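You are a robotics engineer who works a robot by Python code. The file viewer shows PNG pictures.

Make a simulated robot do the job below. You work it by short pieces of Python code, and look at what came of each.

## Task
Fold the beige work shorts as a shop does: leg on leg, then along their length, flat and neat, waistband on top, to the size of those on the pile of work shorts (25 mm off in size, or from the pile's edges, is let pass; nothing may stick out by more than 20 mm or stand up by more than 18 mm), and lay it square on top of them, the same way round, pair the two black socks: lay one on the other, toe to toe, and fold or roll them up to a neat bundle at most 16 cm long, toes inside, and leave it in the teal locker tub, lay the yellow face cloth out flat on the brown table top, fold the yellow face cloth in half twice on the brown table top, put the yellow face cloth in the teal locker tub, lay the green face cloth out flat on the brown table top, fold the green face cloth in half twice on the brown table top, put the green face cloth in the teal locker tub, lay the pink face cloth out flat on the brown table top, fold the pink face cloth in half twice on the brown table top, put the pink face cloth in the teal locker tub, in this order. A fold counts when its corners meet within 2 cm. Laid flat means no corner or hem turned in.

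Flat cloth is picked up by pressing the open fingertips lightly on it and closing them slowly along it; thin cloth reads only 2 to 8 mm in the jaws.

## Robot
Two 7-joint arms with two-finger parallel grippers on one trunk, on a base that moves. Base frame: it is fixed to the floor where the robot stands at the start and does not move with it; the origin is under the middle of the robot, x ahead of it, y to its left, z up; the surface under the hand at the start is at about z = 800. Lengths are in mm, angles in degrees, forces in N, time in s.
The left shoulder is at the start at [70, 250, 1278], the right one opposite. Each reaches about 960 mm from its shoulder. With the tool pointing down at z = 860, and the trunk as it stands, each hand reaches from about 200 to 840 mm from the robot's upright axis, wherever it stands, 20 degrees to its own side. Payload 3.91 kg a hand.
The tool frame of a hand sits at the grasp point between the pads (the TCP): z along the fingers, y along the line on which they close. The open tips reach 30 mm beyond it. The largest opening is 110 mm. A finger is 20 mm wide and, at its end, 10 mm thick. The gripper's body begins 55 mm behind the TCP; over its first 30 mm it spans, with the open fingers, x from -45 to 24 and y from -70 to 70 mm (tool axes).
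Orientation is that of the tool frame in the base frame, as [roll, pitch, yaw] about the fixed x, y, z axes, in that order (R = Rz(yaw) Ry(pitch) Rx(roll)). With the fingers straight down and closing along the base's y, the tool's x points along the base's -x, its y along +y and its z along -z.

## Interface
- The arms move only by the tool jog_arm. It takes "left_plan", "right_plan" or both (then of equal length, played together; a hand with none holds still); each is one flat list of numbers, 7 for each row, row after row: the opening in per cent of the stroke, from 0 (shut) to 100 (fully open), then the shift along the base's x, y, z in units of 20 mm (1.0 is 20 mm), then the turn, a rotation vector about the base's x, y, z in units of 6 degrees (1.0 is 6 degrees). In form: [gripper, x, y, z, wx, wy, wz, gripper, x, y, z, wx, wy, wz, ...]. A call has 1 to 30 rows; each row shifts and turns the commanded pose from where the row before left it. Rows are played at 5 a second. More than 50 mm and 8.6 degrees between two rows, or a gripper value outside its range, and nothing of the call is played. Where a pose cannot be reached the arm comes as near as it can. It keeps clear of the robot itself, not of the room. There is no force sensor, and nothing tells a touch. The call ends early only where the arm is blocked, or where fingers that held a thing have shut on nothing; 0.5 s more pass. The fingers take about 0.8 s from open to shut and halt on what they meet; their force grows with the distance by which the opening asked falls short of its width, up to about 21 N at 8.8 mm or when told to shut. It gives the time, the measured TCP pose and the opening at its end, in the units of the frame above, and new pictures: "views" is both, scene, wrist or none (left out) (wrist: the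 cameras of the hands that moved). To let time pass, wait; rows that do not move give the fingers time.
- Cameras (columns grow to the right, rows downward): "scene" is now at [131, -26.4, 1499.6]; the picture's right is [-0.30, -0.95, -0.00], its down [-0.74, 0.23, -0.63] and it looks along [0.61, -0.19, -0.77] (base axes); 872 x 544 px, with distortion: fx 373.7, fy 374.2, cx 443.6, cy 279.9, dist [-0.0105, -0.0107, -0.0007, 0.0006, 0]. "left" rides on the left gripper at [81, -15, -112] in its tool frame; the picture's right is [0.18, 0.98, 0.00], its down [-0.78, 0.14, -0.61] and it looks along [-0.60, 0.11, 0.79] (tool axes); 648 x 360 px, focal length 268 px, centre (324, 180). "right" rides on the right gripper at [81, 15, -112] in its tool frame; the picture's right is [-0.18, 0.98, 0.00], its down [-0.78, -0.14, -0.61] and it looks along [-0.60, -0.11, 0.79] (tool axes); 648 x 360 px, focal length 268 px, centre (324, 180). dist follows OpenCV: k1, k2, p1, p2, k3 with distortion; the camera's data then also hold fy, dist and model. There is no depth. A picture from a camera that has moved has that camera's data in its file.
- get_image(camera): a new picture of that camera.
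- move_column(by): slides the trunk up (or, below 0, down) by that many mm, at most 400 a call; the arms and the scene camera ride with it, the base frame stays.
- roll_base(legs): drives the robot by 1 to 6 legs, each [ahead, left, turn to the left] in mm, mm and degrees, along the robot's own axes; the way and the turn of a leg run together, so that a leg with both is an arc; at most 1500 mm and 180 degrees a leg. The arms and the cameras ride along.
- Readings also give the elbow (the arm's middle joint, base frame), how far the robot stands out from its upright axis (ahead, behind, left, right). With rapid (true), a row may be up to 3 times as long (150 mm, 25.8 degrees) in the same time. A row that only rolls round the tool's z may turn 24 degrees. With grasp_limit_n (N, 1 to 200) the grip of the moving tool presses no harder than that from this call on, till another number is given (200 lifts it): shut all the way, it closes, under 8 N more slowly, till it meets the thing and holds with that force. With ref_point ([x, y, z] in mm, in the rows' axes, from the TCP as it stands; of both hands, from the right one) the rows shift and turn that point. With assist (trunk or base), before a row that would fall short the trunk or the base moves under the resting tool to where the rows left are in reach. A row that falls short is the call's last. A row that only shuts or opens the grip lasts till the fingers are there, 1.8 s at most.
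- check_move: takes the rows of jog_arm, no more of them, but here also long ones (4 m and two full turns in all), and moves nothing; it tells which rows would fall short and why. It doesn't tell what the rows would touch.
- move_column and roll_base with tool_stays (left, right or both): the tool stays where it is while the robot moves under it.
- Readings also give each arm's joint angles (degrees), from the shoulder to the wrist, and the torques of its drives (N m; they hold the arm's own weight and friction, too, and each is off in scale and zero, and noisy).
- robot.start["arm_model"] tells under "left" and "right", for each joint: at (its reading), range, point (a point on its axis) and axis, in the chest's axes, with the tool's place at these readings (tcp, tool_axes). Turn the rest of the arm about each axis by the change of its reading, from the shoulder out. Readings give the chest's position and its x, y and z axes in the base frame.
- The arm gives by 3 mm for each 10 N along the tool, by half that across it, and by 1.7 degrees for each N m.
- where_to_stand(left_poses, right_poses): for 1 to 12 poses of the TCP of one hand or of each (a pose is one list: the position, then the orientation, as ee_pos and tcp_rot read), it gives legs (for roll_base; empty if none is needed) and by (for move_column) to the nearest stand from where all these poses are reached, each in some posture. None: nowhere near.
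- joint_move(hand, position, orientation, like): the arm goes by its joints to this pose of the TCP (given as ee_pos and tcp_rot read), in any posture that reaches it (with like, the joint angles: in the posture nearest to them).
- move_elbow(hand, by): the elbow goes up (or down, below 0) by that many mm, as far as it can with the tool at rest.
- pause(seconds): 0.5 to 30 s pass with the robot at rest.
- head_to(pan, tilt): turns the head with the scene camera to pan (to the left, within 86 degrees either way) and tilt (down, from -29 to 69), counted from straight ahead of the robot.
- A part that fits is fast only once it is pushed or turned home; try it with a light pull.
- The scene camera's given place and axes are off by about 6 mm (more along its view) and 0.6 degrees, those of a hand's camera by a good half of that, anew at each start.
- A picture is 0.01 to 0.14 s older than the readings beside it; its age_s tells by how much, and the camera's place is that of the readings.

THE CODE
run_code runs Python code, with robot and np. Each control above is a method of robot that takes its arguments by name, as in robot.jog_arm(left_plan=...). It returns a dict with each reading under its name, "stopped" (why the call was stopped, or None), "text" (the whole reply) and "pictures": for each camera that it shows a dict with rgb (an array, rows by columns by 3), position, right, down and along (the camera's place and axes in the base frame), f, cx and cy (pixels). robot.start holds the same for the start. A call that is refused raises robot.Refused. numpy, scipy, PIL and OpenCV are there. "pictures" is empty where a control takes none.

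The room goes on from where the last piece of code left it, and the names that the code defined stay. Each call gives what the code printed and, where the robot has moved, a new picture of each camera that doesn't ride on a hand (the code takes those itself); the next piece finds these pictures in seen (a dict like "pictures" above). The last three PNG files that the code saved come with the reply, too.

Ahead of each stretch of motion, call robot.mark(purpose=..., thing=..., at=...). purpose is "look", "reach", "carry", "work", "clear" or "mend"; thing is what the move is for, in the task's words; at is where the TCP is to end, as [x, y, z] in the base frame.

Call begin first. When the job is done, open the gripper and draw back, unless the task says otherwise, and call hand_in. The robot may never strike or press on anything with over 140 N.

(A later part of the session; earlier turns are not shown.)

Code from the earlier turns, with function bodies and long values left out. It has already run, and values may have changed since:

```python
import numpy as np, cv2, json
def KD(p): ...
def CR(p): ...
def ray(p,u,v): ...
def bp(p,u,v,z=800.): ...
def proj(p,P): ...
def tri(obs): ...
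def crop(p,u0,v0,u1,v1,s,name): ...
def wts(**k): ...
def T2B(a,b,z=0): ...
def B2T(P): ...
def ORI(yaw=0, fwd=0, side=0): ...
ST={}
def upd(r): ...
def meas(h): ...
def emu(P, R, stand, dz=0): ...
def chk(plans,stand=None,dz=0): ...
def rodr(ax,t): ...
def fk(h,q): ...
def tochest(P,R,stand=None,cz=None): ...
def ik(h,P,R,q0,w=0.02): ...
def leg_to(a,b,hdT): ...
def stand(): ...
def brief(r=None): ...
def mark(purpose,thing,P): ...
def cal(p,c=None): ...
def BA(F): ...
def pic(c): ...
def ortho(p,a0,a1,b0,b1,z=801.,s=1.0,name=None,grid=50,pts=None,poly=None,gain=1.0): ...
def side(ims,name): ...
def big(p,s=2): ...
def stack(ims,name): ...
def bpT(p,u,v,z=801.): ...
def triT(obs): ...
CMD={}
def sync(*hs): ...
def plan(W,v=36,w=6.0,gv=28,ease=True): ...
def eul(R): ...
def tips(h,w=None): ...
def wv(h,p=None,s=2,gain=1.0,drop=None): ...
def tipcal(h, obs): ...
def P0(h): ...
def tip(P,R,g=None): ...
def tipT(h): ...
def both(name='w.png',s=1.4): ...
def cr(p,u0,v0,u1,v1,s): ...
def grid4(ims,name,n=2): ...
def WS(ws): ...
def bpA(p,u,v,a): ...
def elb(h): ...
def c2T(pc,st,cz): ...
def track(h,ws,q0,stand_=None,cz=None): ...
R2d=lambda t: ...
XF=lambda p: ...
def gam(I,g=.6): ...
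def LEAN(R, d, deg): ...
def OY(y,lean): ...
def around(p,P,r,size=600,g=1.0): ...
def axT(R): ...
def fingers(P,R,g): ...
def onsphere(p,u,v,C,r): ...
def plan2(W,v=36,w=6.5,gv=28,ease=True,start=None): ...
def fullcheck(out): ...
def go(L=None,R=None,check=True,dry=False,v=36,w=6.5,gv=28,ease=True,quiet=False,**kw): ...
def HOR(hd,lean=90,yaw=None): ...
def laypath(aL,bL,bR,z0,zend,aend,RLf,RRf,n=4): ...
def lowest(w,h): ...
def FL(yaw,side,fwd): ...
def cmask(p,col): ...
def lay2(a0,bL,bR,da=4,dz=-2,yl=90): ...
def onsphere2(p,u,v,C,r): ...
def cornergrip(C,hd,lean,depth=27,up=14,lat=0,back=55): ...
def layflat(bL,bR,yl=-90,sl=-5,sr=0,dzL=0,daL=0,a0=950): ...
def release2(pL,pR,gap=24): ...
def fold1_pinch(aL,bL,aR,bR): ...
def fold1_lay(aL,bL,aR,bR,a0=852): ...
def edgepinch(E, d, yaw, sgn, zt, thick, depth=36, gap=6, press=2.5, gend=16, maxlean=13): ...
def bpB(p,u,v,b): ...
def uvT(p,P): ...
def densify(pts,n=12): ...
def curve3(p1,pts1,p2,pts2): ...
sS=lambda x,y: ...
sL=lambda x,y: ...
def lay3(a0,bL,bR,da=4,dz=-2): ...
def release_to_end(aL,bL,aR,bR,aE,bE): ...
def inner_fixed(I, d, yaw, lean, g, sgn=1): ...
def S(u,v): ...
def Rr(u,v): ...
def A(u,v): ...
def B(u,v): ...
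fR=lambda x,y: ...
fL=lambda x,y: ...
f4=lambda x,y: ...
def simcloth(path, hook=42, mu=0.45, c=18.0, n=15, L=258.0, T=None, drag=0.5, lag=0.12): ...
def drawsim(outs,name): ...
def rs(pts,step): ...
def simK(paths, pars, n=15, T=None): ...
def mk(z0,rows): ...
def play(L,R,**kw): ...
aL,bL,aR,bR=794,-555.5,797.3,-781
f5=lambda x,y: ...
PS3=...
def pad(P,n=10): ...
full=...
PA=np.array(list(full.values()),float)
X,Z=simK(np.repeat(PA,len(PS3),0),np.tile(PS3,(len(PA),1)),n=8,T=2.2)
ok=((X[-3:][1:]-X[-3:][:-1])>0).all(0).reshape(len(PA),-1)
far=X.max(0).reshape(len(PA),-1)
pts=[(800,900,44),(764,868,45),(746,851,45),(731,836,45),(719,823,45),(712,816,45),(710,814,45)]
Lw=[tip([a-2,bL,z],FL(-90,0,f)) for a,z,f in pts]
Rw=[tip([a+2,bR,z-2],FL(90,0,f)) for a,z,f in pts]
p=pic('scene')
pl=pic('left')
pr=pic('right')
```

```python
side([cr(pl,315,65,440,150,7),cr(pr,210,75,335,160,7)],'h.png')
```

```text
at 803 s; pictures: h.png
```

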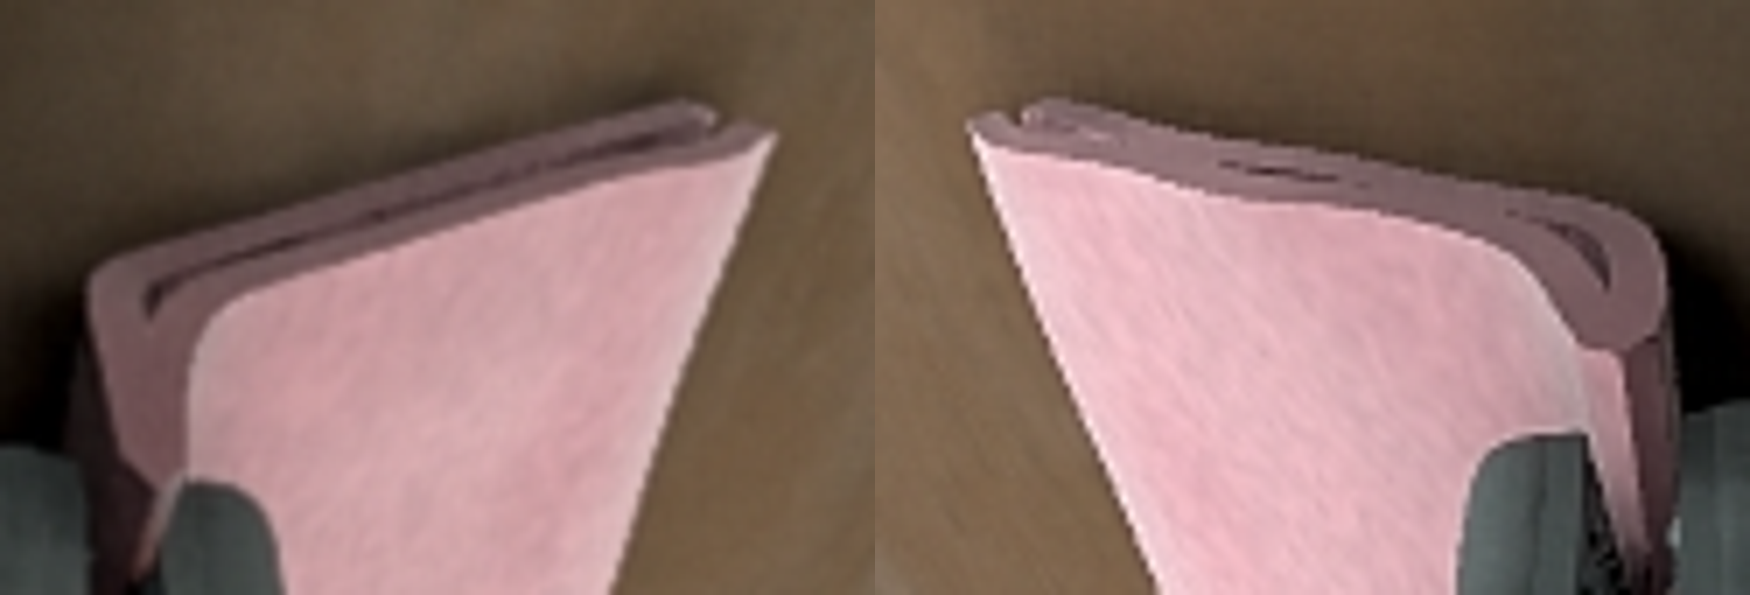

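```python
release_to_end(708,-555.5,712,-781,768,-786)
upd(robot.pause(seconds=0.6))
p=pic('scene');pl=pic('left');pr=pic('right')
both('h.png'); ortho(p,660,900,-850,-490,808,3,'s.png',20)
```

```text
left 23 rows tip [ 767.4 -787.2  857.1] lag [-0.5 -1.3 -0.9] rot 0.2 w 44.5 q [  62    1  -72   83   59 -102   74]
right 23 rows tip [ 755.3 -986.5  999.4] lag [ 0.3 -1.5 -0.6] rot 0.2 w 44.1 q [ 90  70 -88 113 102 -74  37]
at 809 s; pictures: scene, h.png, s.png
```

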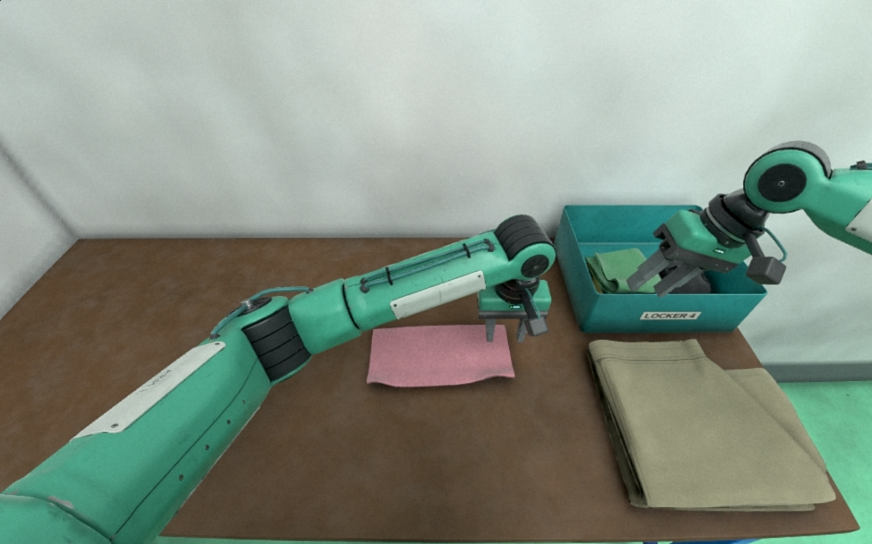

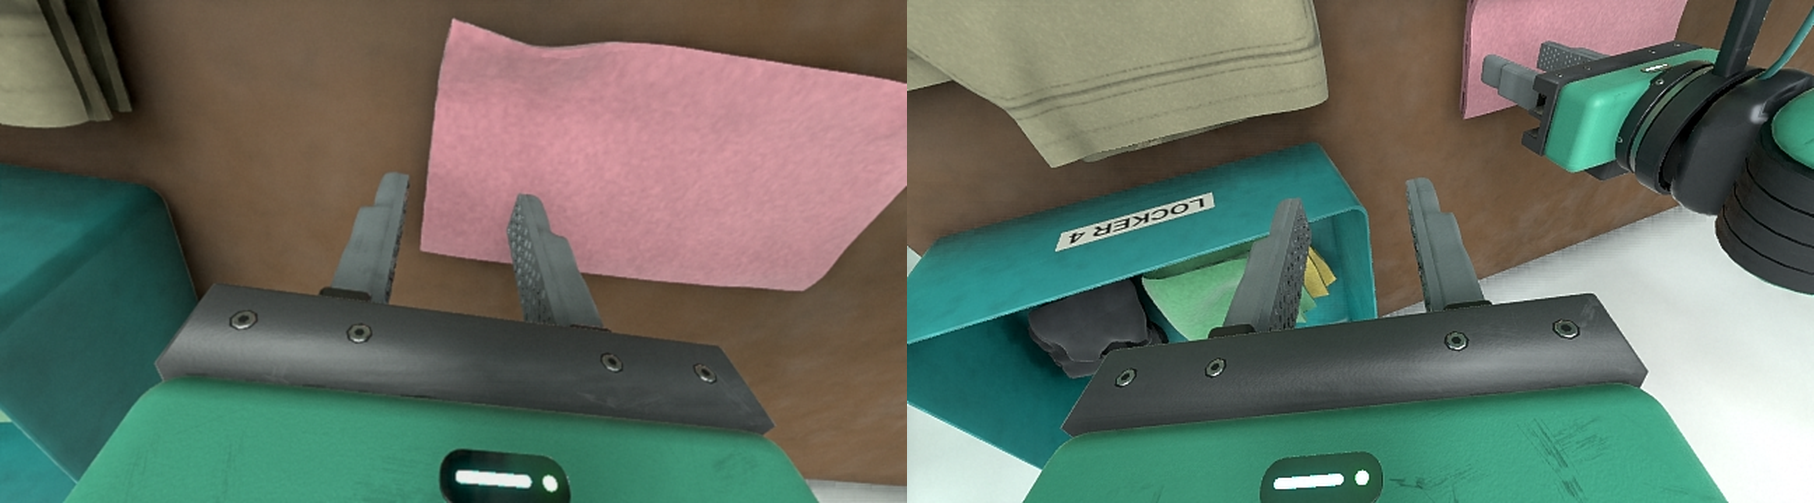

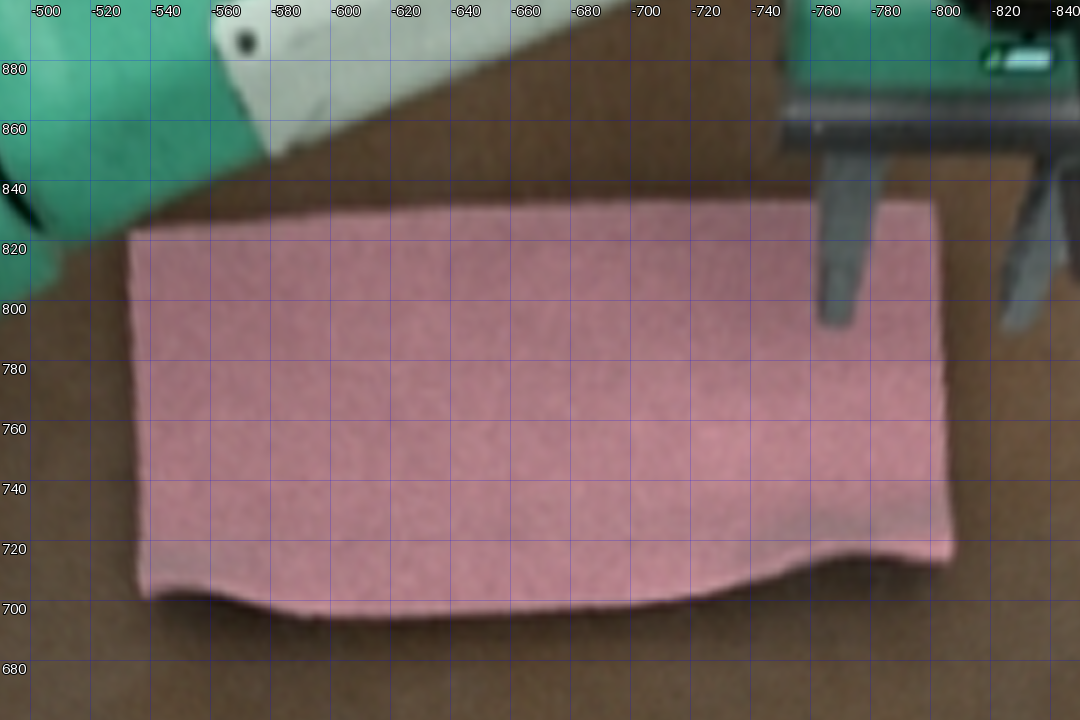

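```python
side([cr(p,360,315,420,395,8),cr(p,470,315,530,395,8),cr(pr,380,0,450,100,6.4)],'s.png')
print('NRfold',triT([(pl,453/1.4,19/1.4),(p,514.6,377)]),'dip',triT([(pl,545/1.4,46/1.4),(p,497,376)]))
print('FR',bpT(pl,420/1.4,250/1.4,809),bpT(pr,(1464-907)/1.4,119/1.4,809),'FL',bpT(pl,804/1.4,290/1.4,809),bpT(p,373.5,329.5,809))
print('edge',[bpT(pl,x/1.4,y/1.4,809) for x,y in [(424,210),(429,160),(434,110)]], [bpT(pl,x/1.4,y/1.4,809) for x,y in [(850,240),(905,187)]])
big(pl,2.5).save('h.png')
```

```text
NRfold (array([ 703.6, -802.3,  826.9]), array([1.2, 1.2])) dip (array([ 703.2, -768.4,  835.4]), array([3.7, 3.7]))
FR [ 830.9 -799.3  809. ] [ 827.9 -809.3  809. ] FL [ 820.  -534.5  809. ] [ 821.3 -533.7  809. ]
edge [array([ 801.6, -800.6,  809. ]), array([ 770.7, -802. ,  809. ]), array([ 744.7, -803.2,  809. ])] [array([ 777.4, -537.7,  809. ]), array([ 740.1, -537.1,  809. ])]
at 809 s; pictures: s.png, h.png
```

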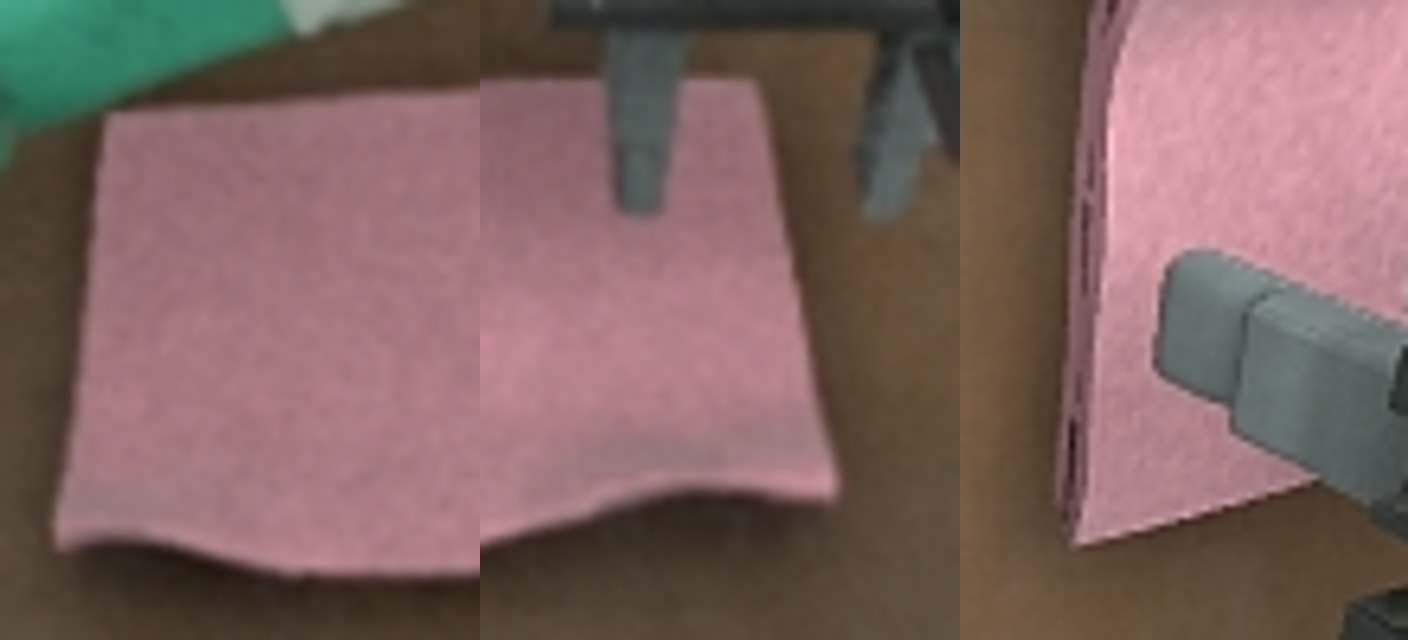

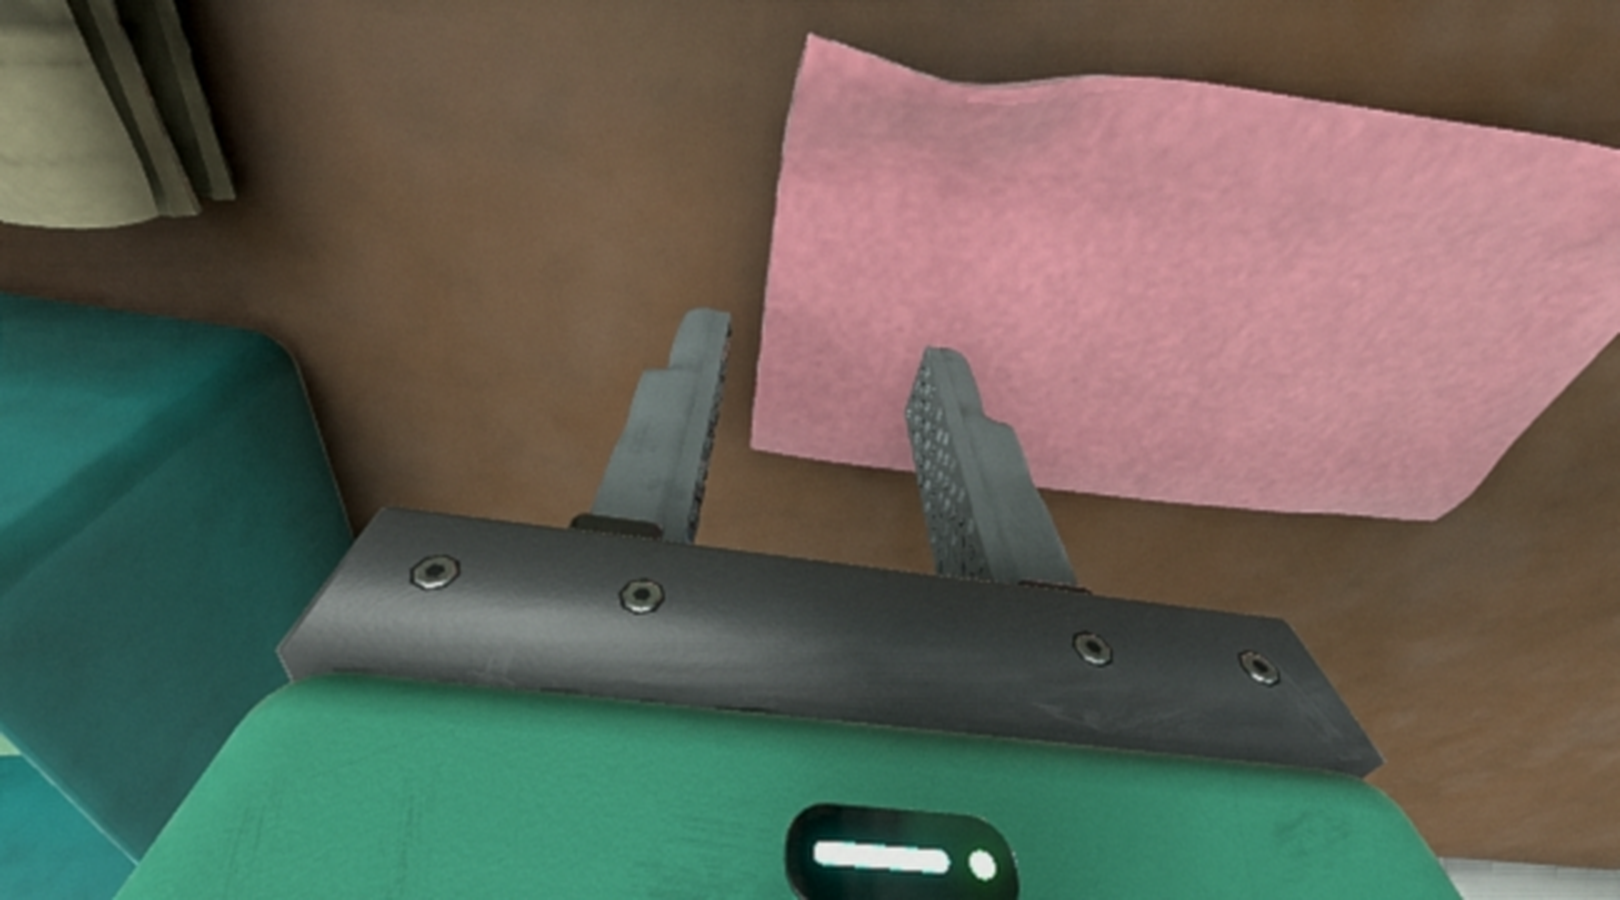

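```python
yw=2.3; d=np.array([-np.sin(np.radians(yw)),np.cos(np.radians(yw))])
W=edgepinch([770,-804],d,yw,+1,801.5,4.6,depth=40,gap=6,gend=18)
print([(np.round(w[0],1),w[2]) for w in W])
mark('reach','pink face cloth',T2B(*tip(*W[0])[0]))
go(L=[tip(np.array(W[0][0])+[0,0,14],W[0][1],W[0][2]),tip(*W[0])],v=[18,7])
mark('work','pink face cloth',T2B(*tip(*W[2])[0]))
go(L=[tip(*W[1]),tip(*W[2]),(None,None,0)],v=6,gv=5,ease=False)
p=pic('scene');pl=pic('left');pr=pic('right')
side([cr(pl,220,0,480,240,3.6),cr(pr,340,0,520,130,5)],'h.png')
```

```text
[(array([ 769.3, -787. ,  801.3]), 46), (array([ 769. , -780. ,  801.3]), 32.0), (array([ 768.8, -773. ,  801.3]), 18)]
left 6 rows tip [ 768.5 -787.3  802.8] lag [-0.6 -0.5  1.5] rot 0.6 w 44.9 q [  60   -2  -76   76   56 -100   75]
left 7 rows tip [ 767.7 -773.5  803.7] lag [-1.  -0.7  2.4] rot 0.5 w 10.5 q [  61   -2  -78   75   56 -103   75]
at 814 s; pictures: scene, h.png
```

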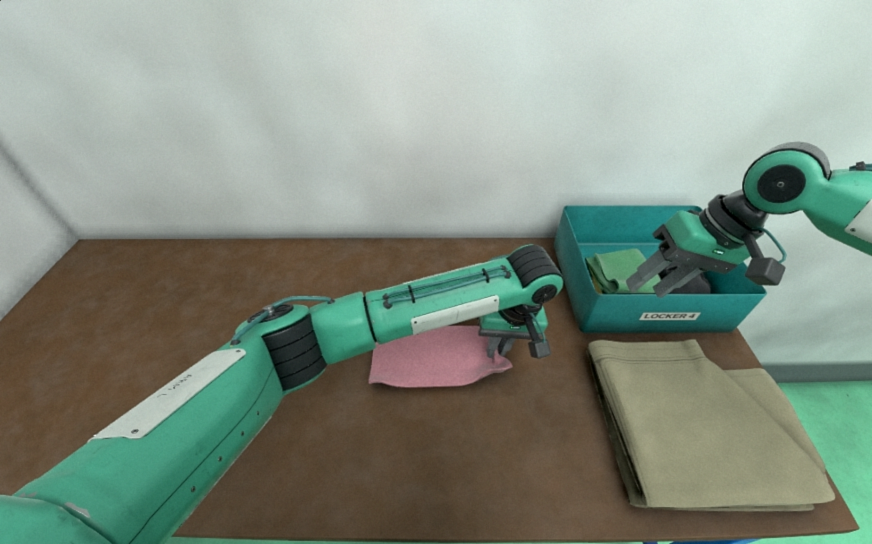

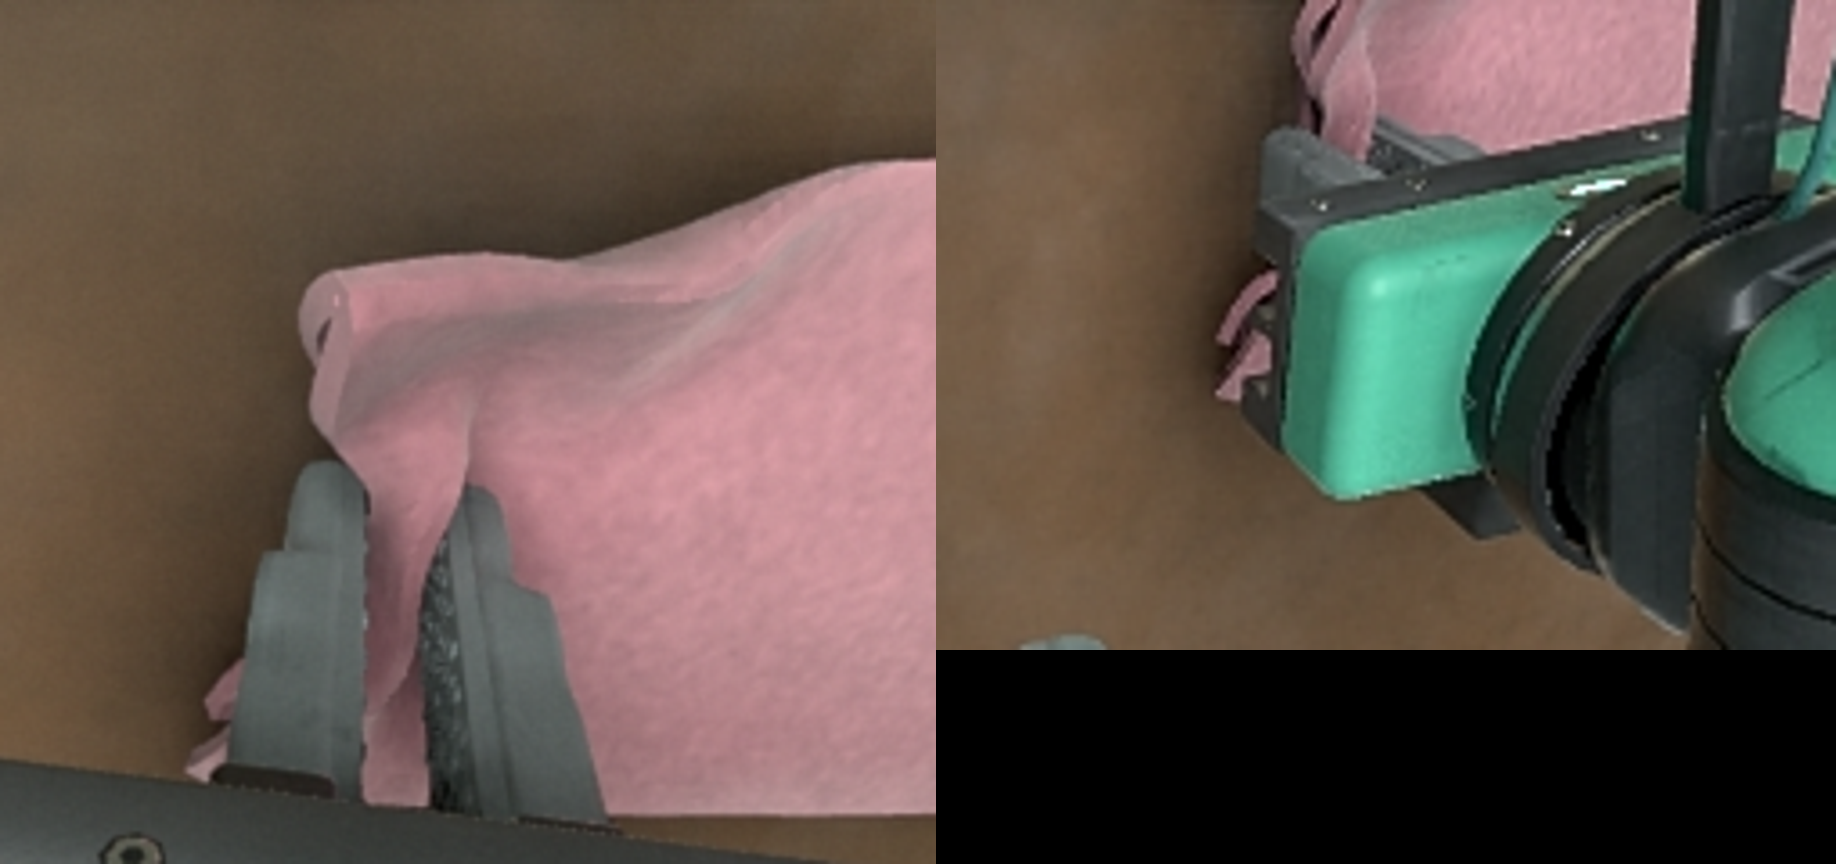

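```python
def arcpt(b,z,lean,da=0): return tip([769-(b+773)*np.tan(np.radians(yw))+da,b,z],OY(yw,lean))
mark('work','pink face cloth',T2B(*arcpt(-711,888,6)[0]))
go(L=[arcpt(-753,858,-4),arcpt(-711,888,6)],v=20)
p=pic('scene');pl=pic('left');pr=pic('right')
side([cr(pl,200,0,520,240,3),cr(pr,340,0,600,170,3.6)],'h.png');cr(p,350,280,560,400,6).save('s.png')
```

```text
left 8 rows tip [ 766.4 -712.   888.4] lag [ 0.1 -1.1  0.4] rot 0.5 w 10.5 q [ 63  14 -70  96  66 -99  77]
at 816 s; pictures: scene, h.png, s.png
```

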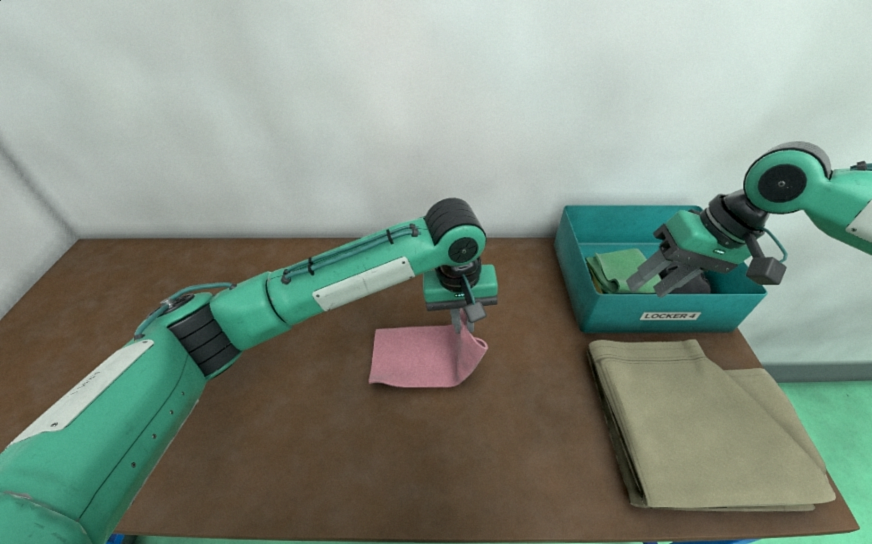

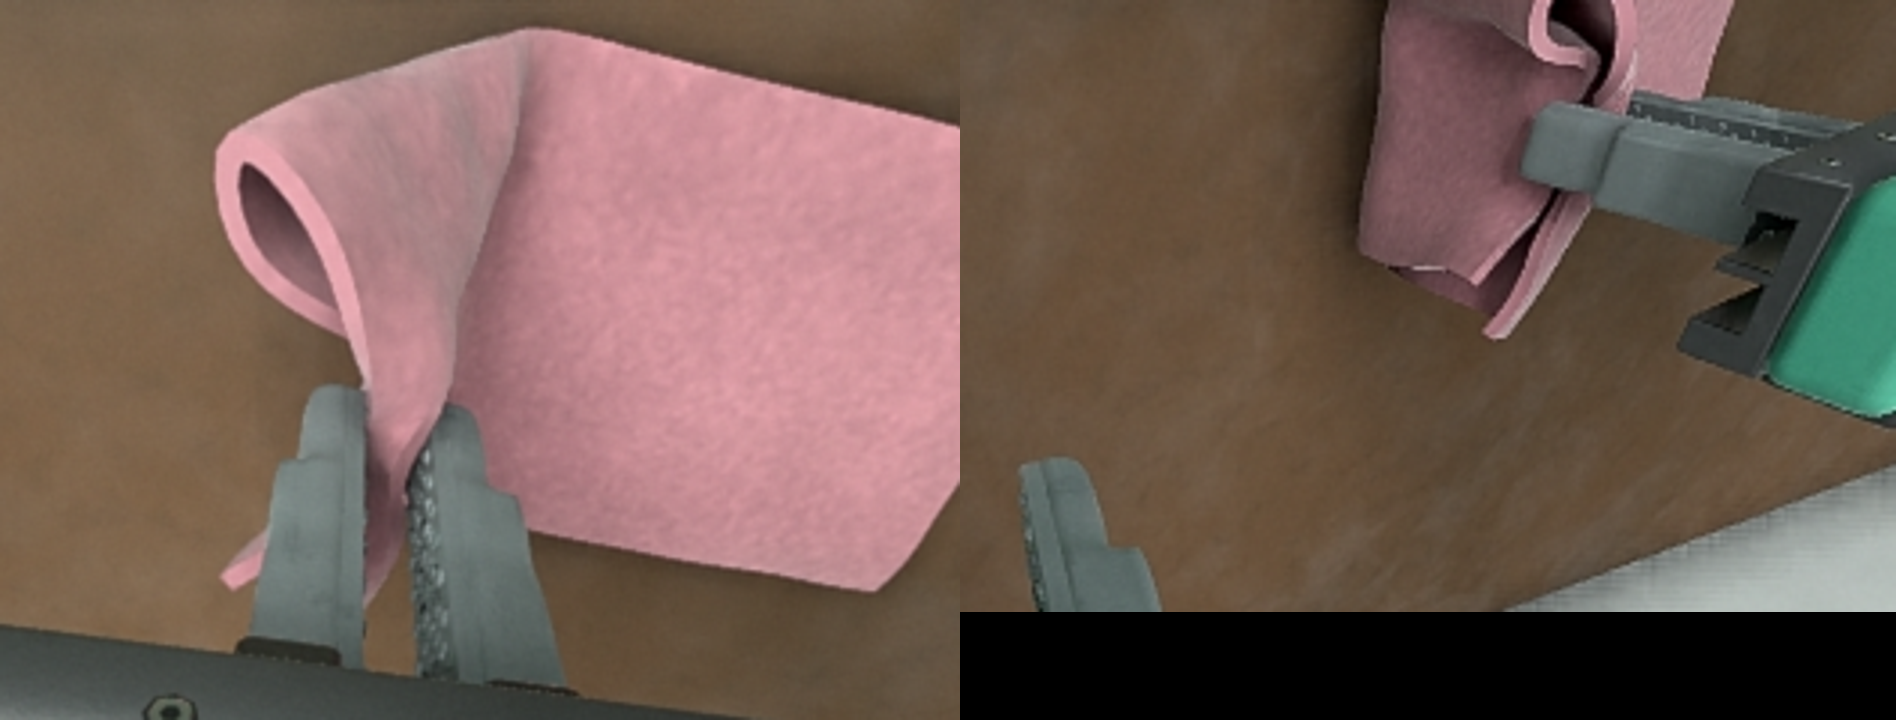

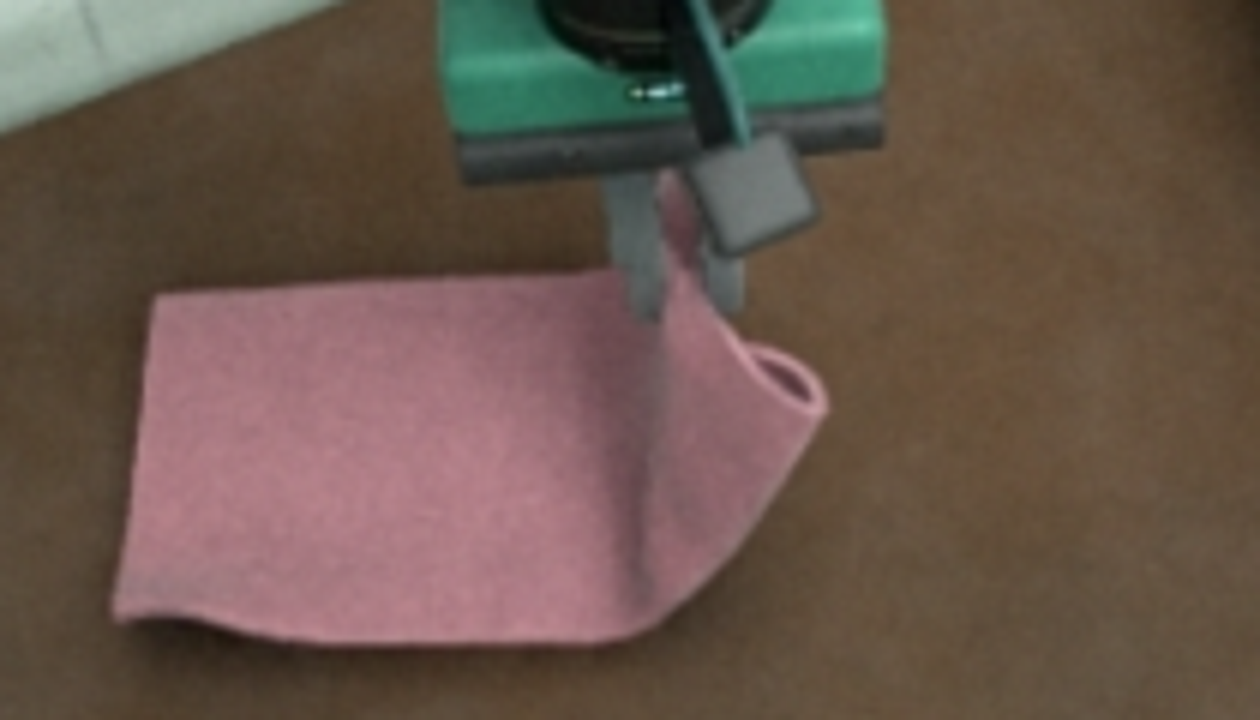

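```python
mark('work','pink face cloth',T2B(*arcpt(-583,848,43,-2)[0]))
go(L=[arcpt(-667,899,18),arcpt(-611,877,34,-1),arcpt(-583,848,43,-2)],v=18)
p=pic('scene');pl=pic('left');pr=pic('right')
side([cr(pl,200,0,520,240,3),cr(pr,400,0,648,150,3.9)],'h.png');cr(p,330,280,510,410,7).save('s.png')
```

```text
left 11 rows tip [ 758.3 -584.2  848. ] lag [-1.1 -1.4  0.1] rot 0.3 w 10.5 q [ 38  42 -51 106  83 -66  47]
at 819 s; pictures: scene, h.png, s.png
```

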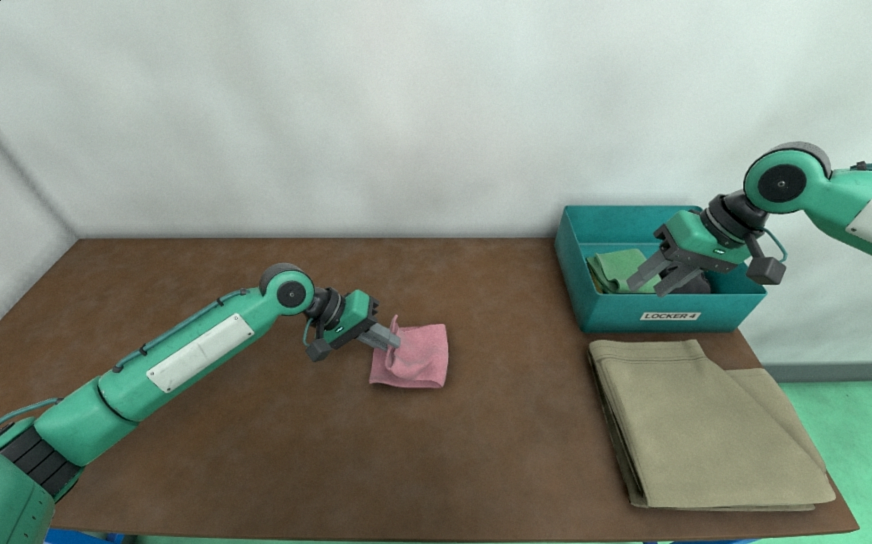

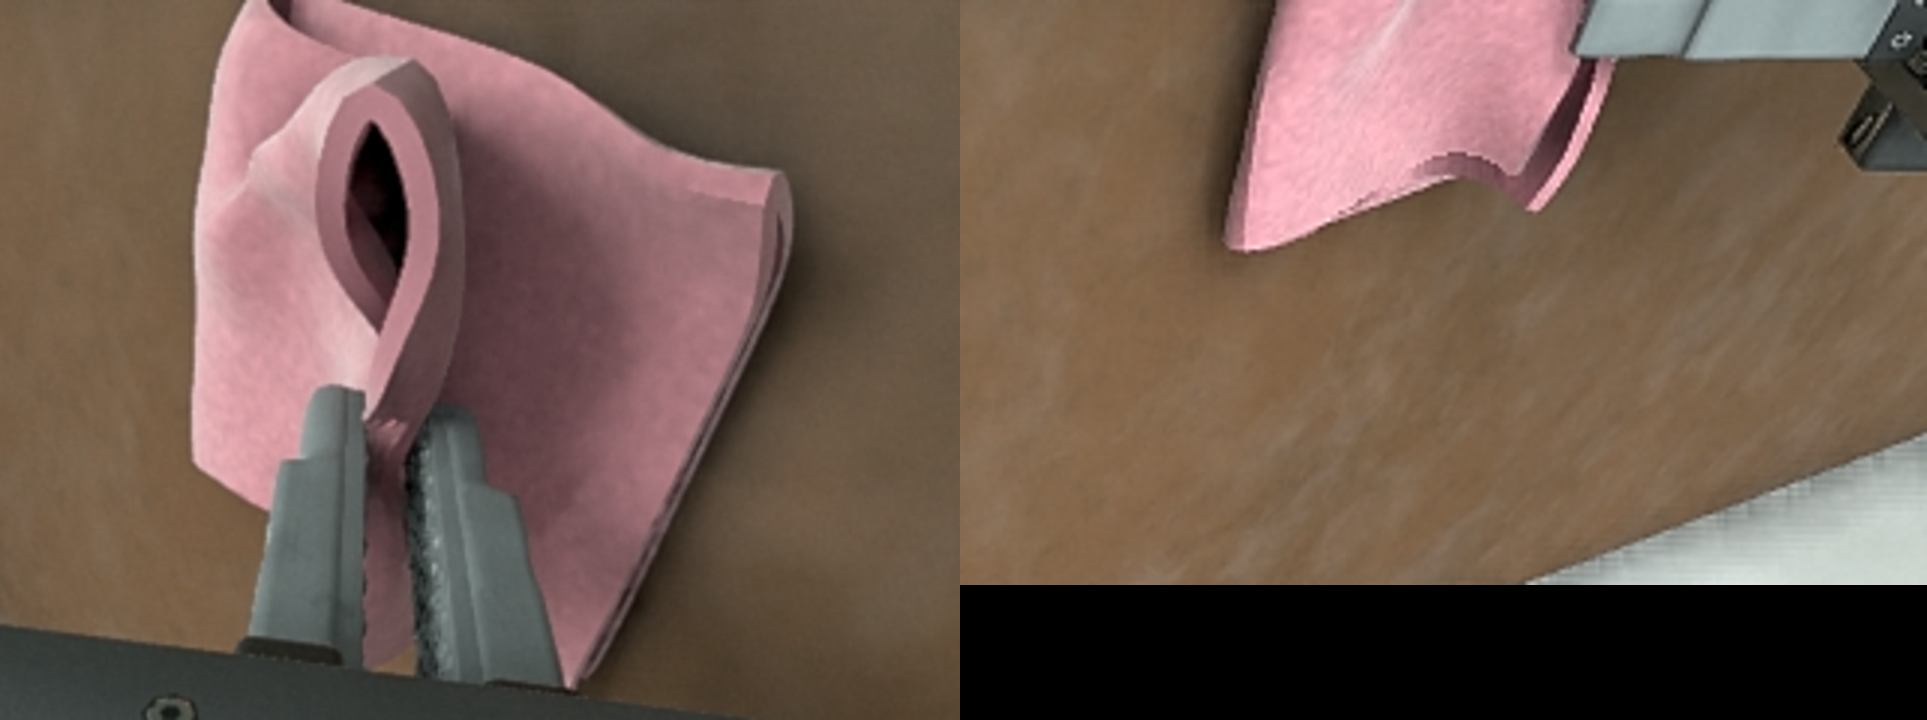

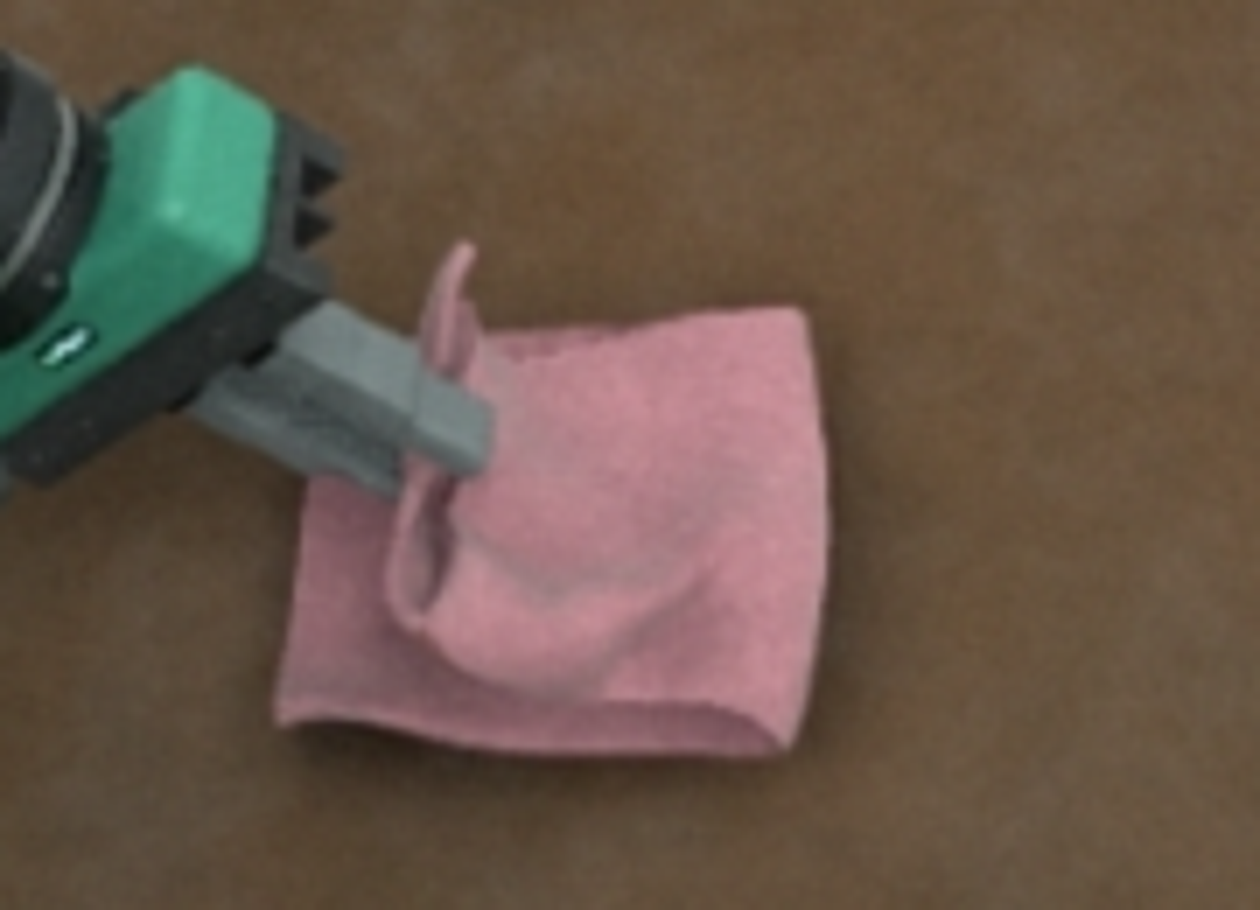

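```python
go(L=[arcpt(-567,825,46,-3)],v=12)
p=pic('scene');pl=pic('left');pr=pic('right')
side([cr(pl,200,0,520,240,3),cr(pr,400,0,648,150,3.9)],'h.png');cr(p,330,280,510,410,7).save('s.png')
print('spine',bpT(p,446,355,810))
```

```text
left 4 rows tip [ 756.7 -568.1  825.3] lag [-0.9 -1.2  0.5] rot 0.5 w 10.5 q [ 35  44 -49 104  87 -63  40]
spine [ 760.  -680.2  810. ]
at 820 s; pictures: scene, h.png, s.png
```

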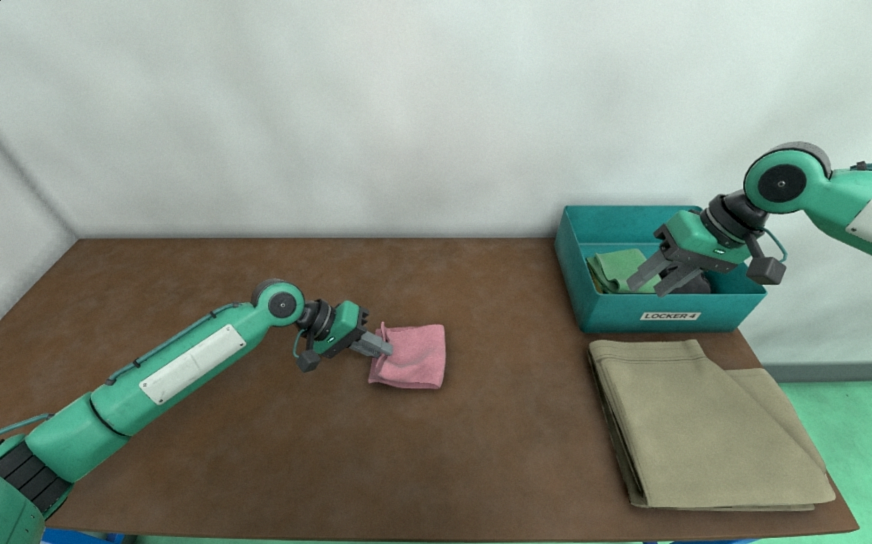

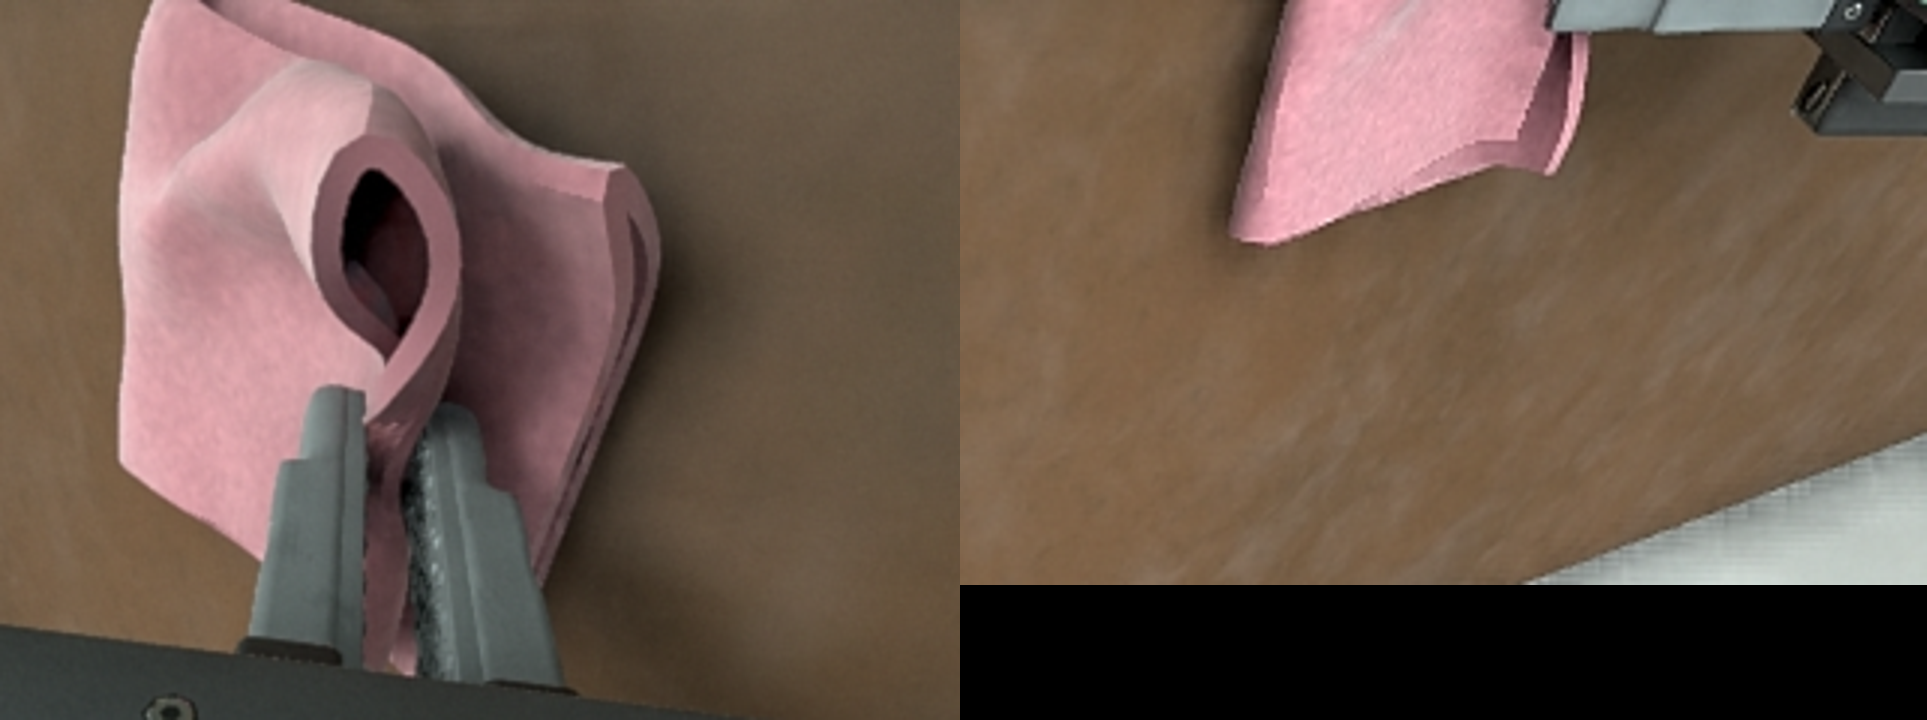

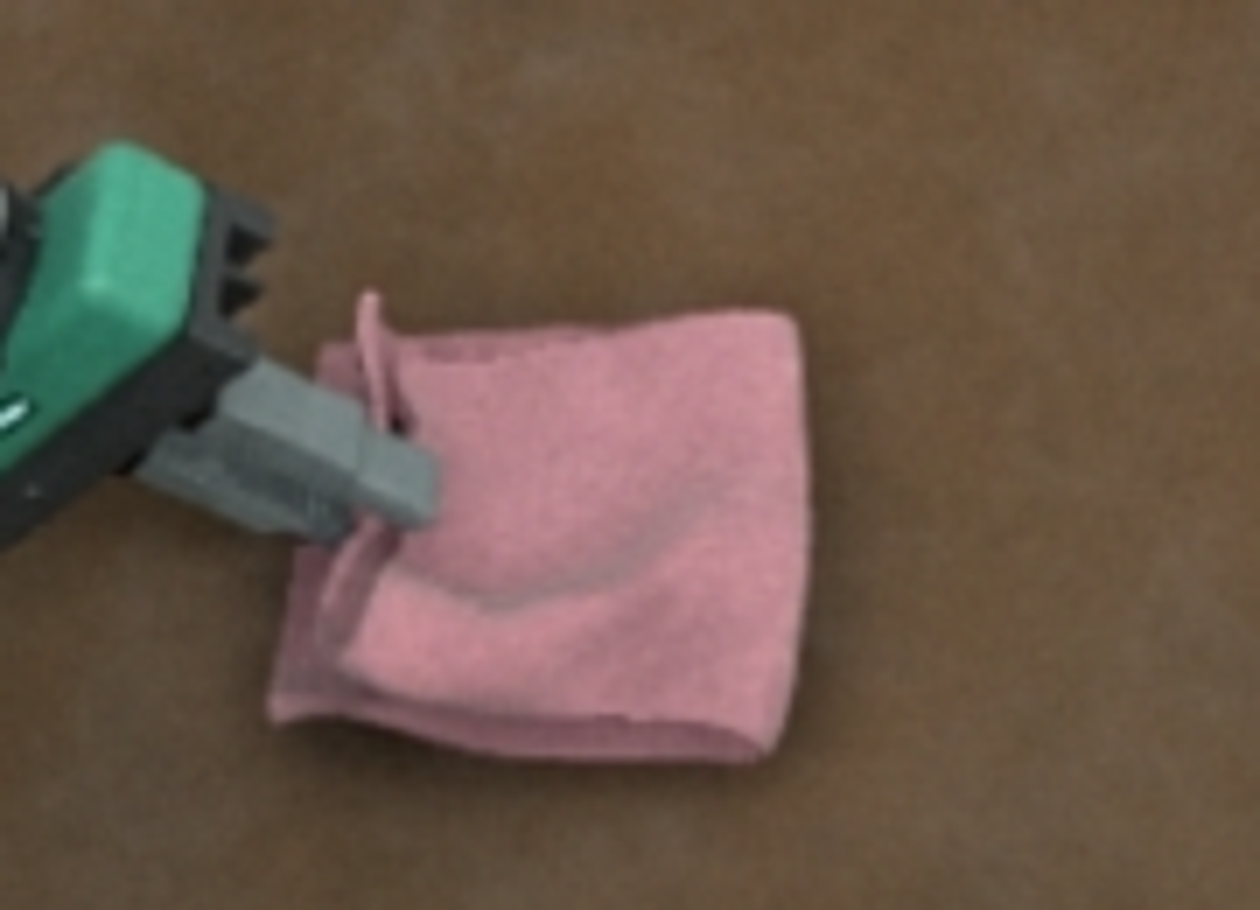

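```python
f7=lambda x,y:(330+x/7,280+y/7); fr_=lambda x,y:(400+(x-960)/3.9,y/3.9)
print('T2',triT([(p,*f7(370,293)),(pr,*fr_(1552,174))]))
for z in (815,820,825,830): print('T1',z,bpT(pr,*fr_(1519,138),z))
print('B',bpT(p,*f7(322,343),809),'Bnear',bpT(p,*f7(272,712),818),'spine',bpT(p,*f7(798,330),812),bpT(p,*f7(810,510),812),bpT(p,*f7(775,745),812), bpT(pr,*fr_(1232,235),808))
print('loop',triT([(p,*f7(335,660)),(pl,200+375/3,145/3)]),'Bn',triT([(p,*f7(275,712)),(pl,200+622/3,168/3)]))
print(fingers(tipT('left'),CMD['left'][1],10.5))
side([cr(p,365,310,415,350,16),cr(pr,500,0,580,60,10.5)],'h.png')
```

```text
T2 (array([ 819.4, -555. ,  832.4]), array([2.8, 2.8]))
T1 815 [ 806.9 -559.3  815. ]
T1 820 [ 804.6 -566.7  820. ]
T1 825 [ 802.2 -574.1  825. ]
T1 830 [ 799.8 -581.5  830. ]
B [ 822.6 -537.4  809. ] Bnear [ 699.2 -541.2  818. ] spine [ 824.8 -676.3  812. ] [ 763.5 -679.6  812. ] [ 693.  -670.5  812. ] [ 819.4 -685.9  808. ]
loop (array([ 697.9, -562.3,  849.8]), array([1.7, 1.7])) Bn (array([ 696.8, -542.7,  821.6]), array([0.4, 0.4]))
(array([ 757. , -575.2,  832.7]), array([ 756.4, -561. ,  817.9]))
at 820 s; pictures: h.png
```

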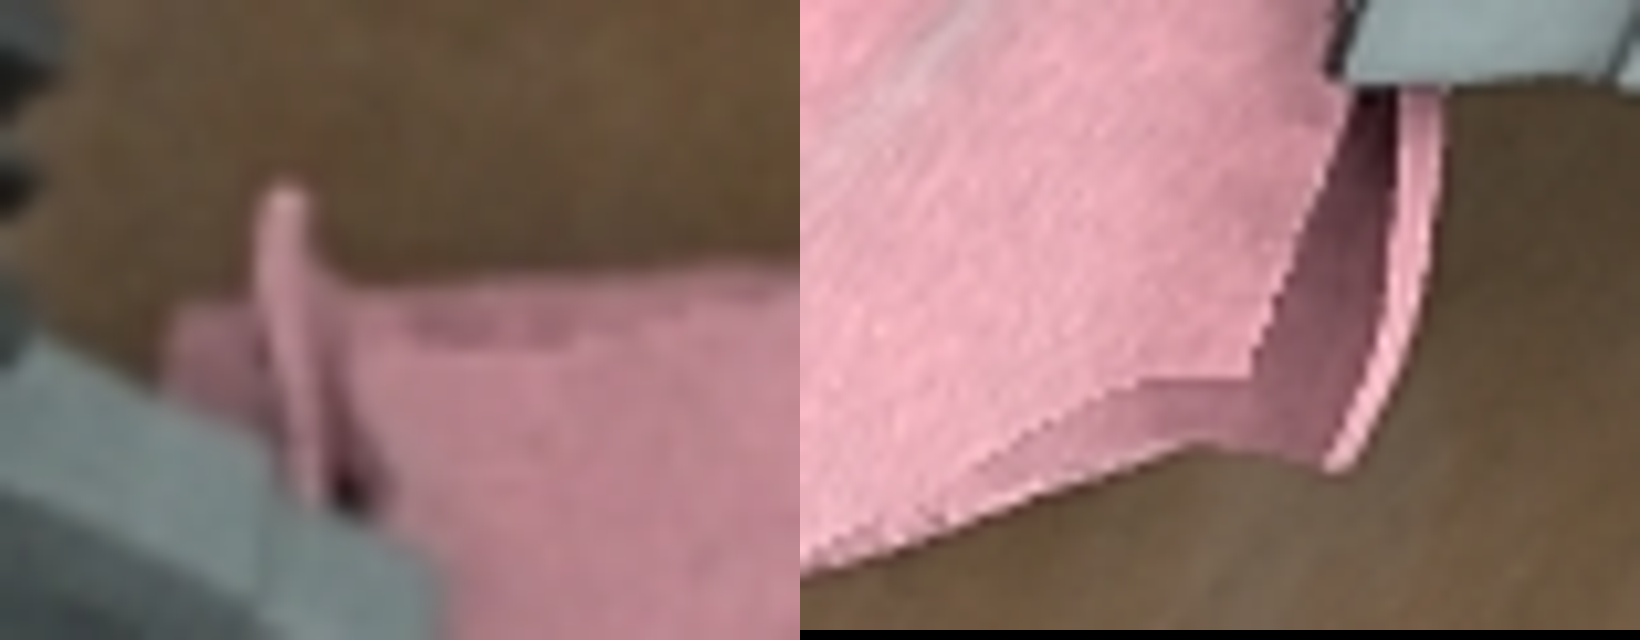

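```python
go(L=[tip([762.5,-551,826],OY(yw-2,46))],v=8)
p=pic('scene');pl=pic('left');pr=pic('right')
side([cr(pl,200,0,520,240,3),cr(pr,400,0,648,150,3.9)],'h.png');cr(p,330,280,510,410,7).save('s.png')
```

```text
left 4 rows tip [ 761.1 -552.1  825.9] lag [-1.3 -1.  -0.1] rot 0.3 w 10.1 q [ 35  45 -48 102  90 -64  35]
at 821 s; pictures: scene, h.png, s.png
```

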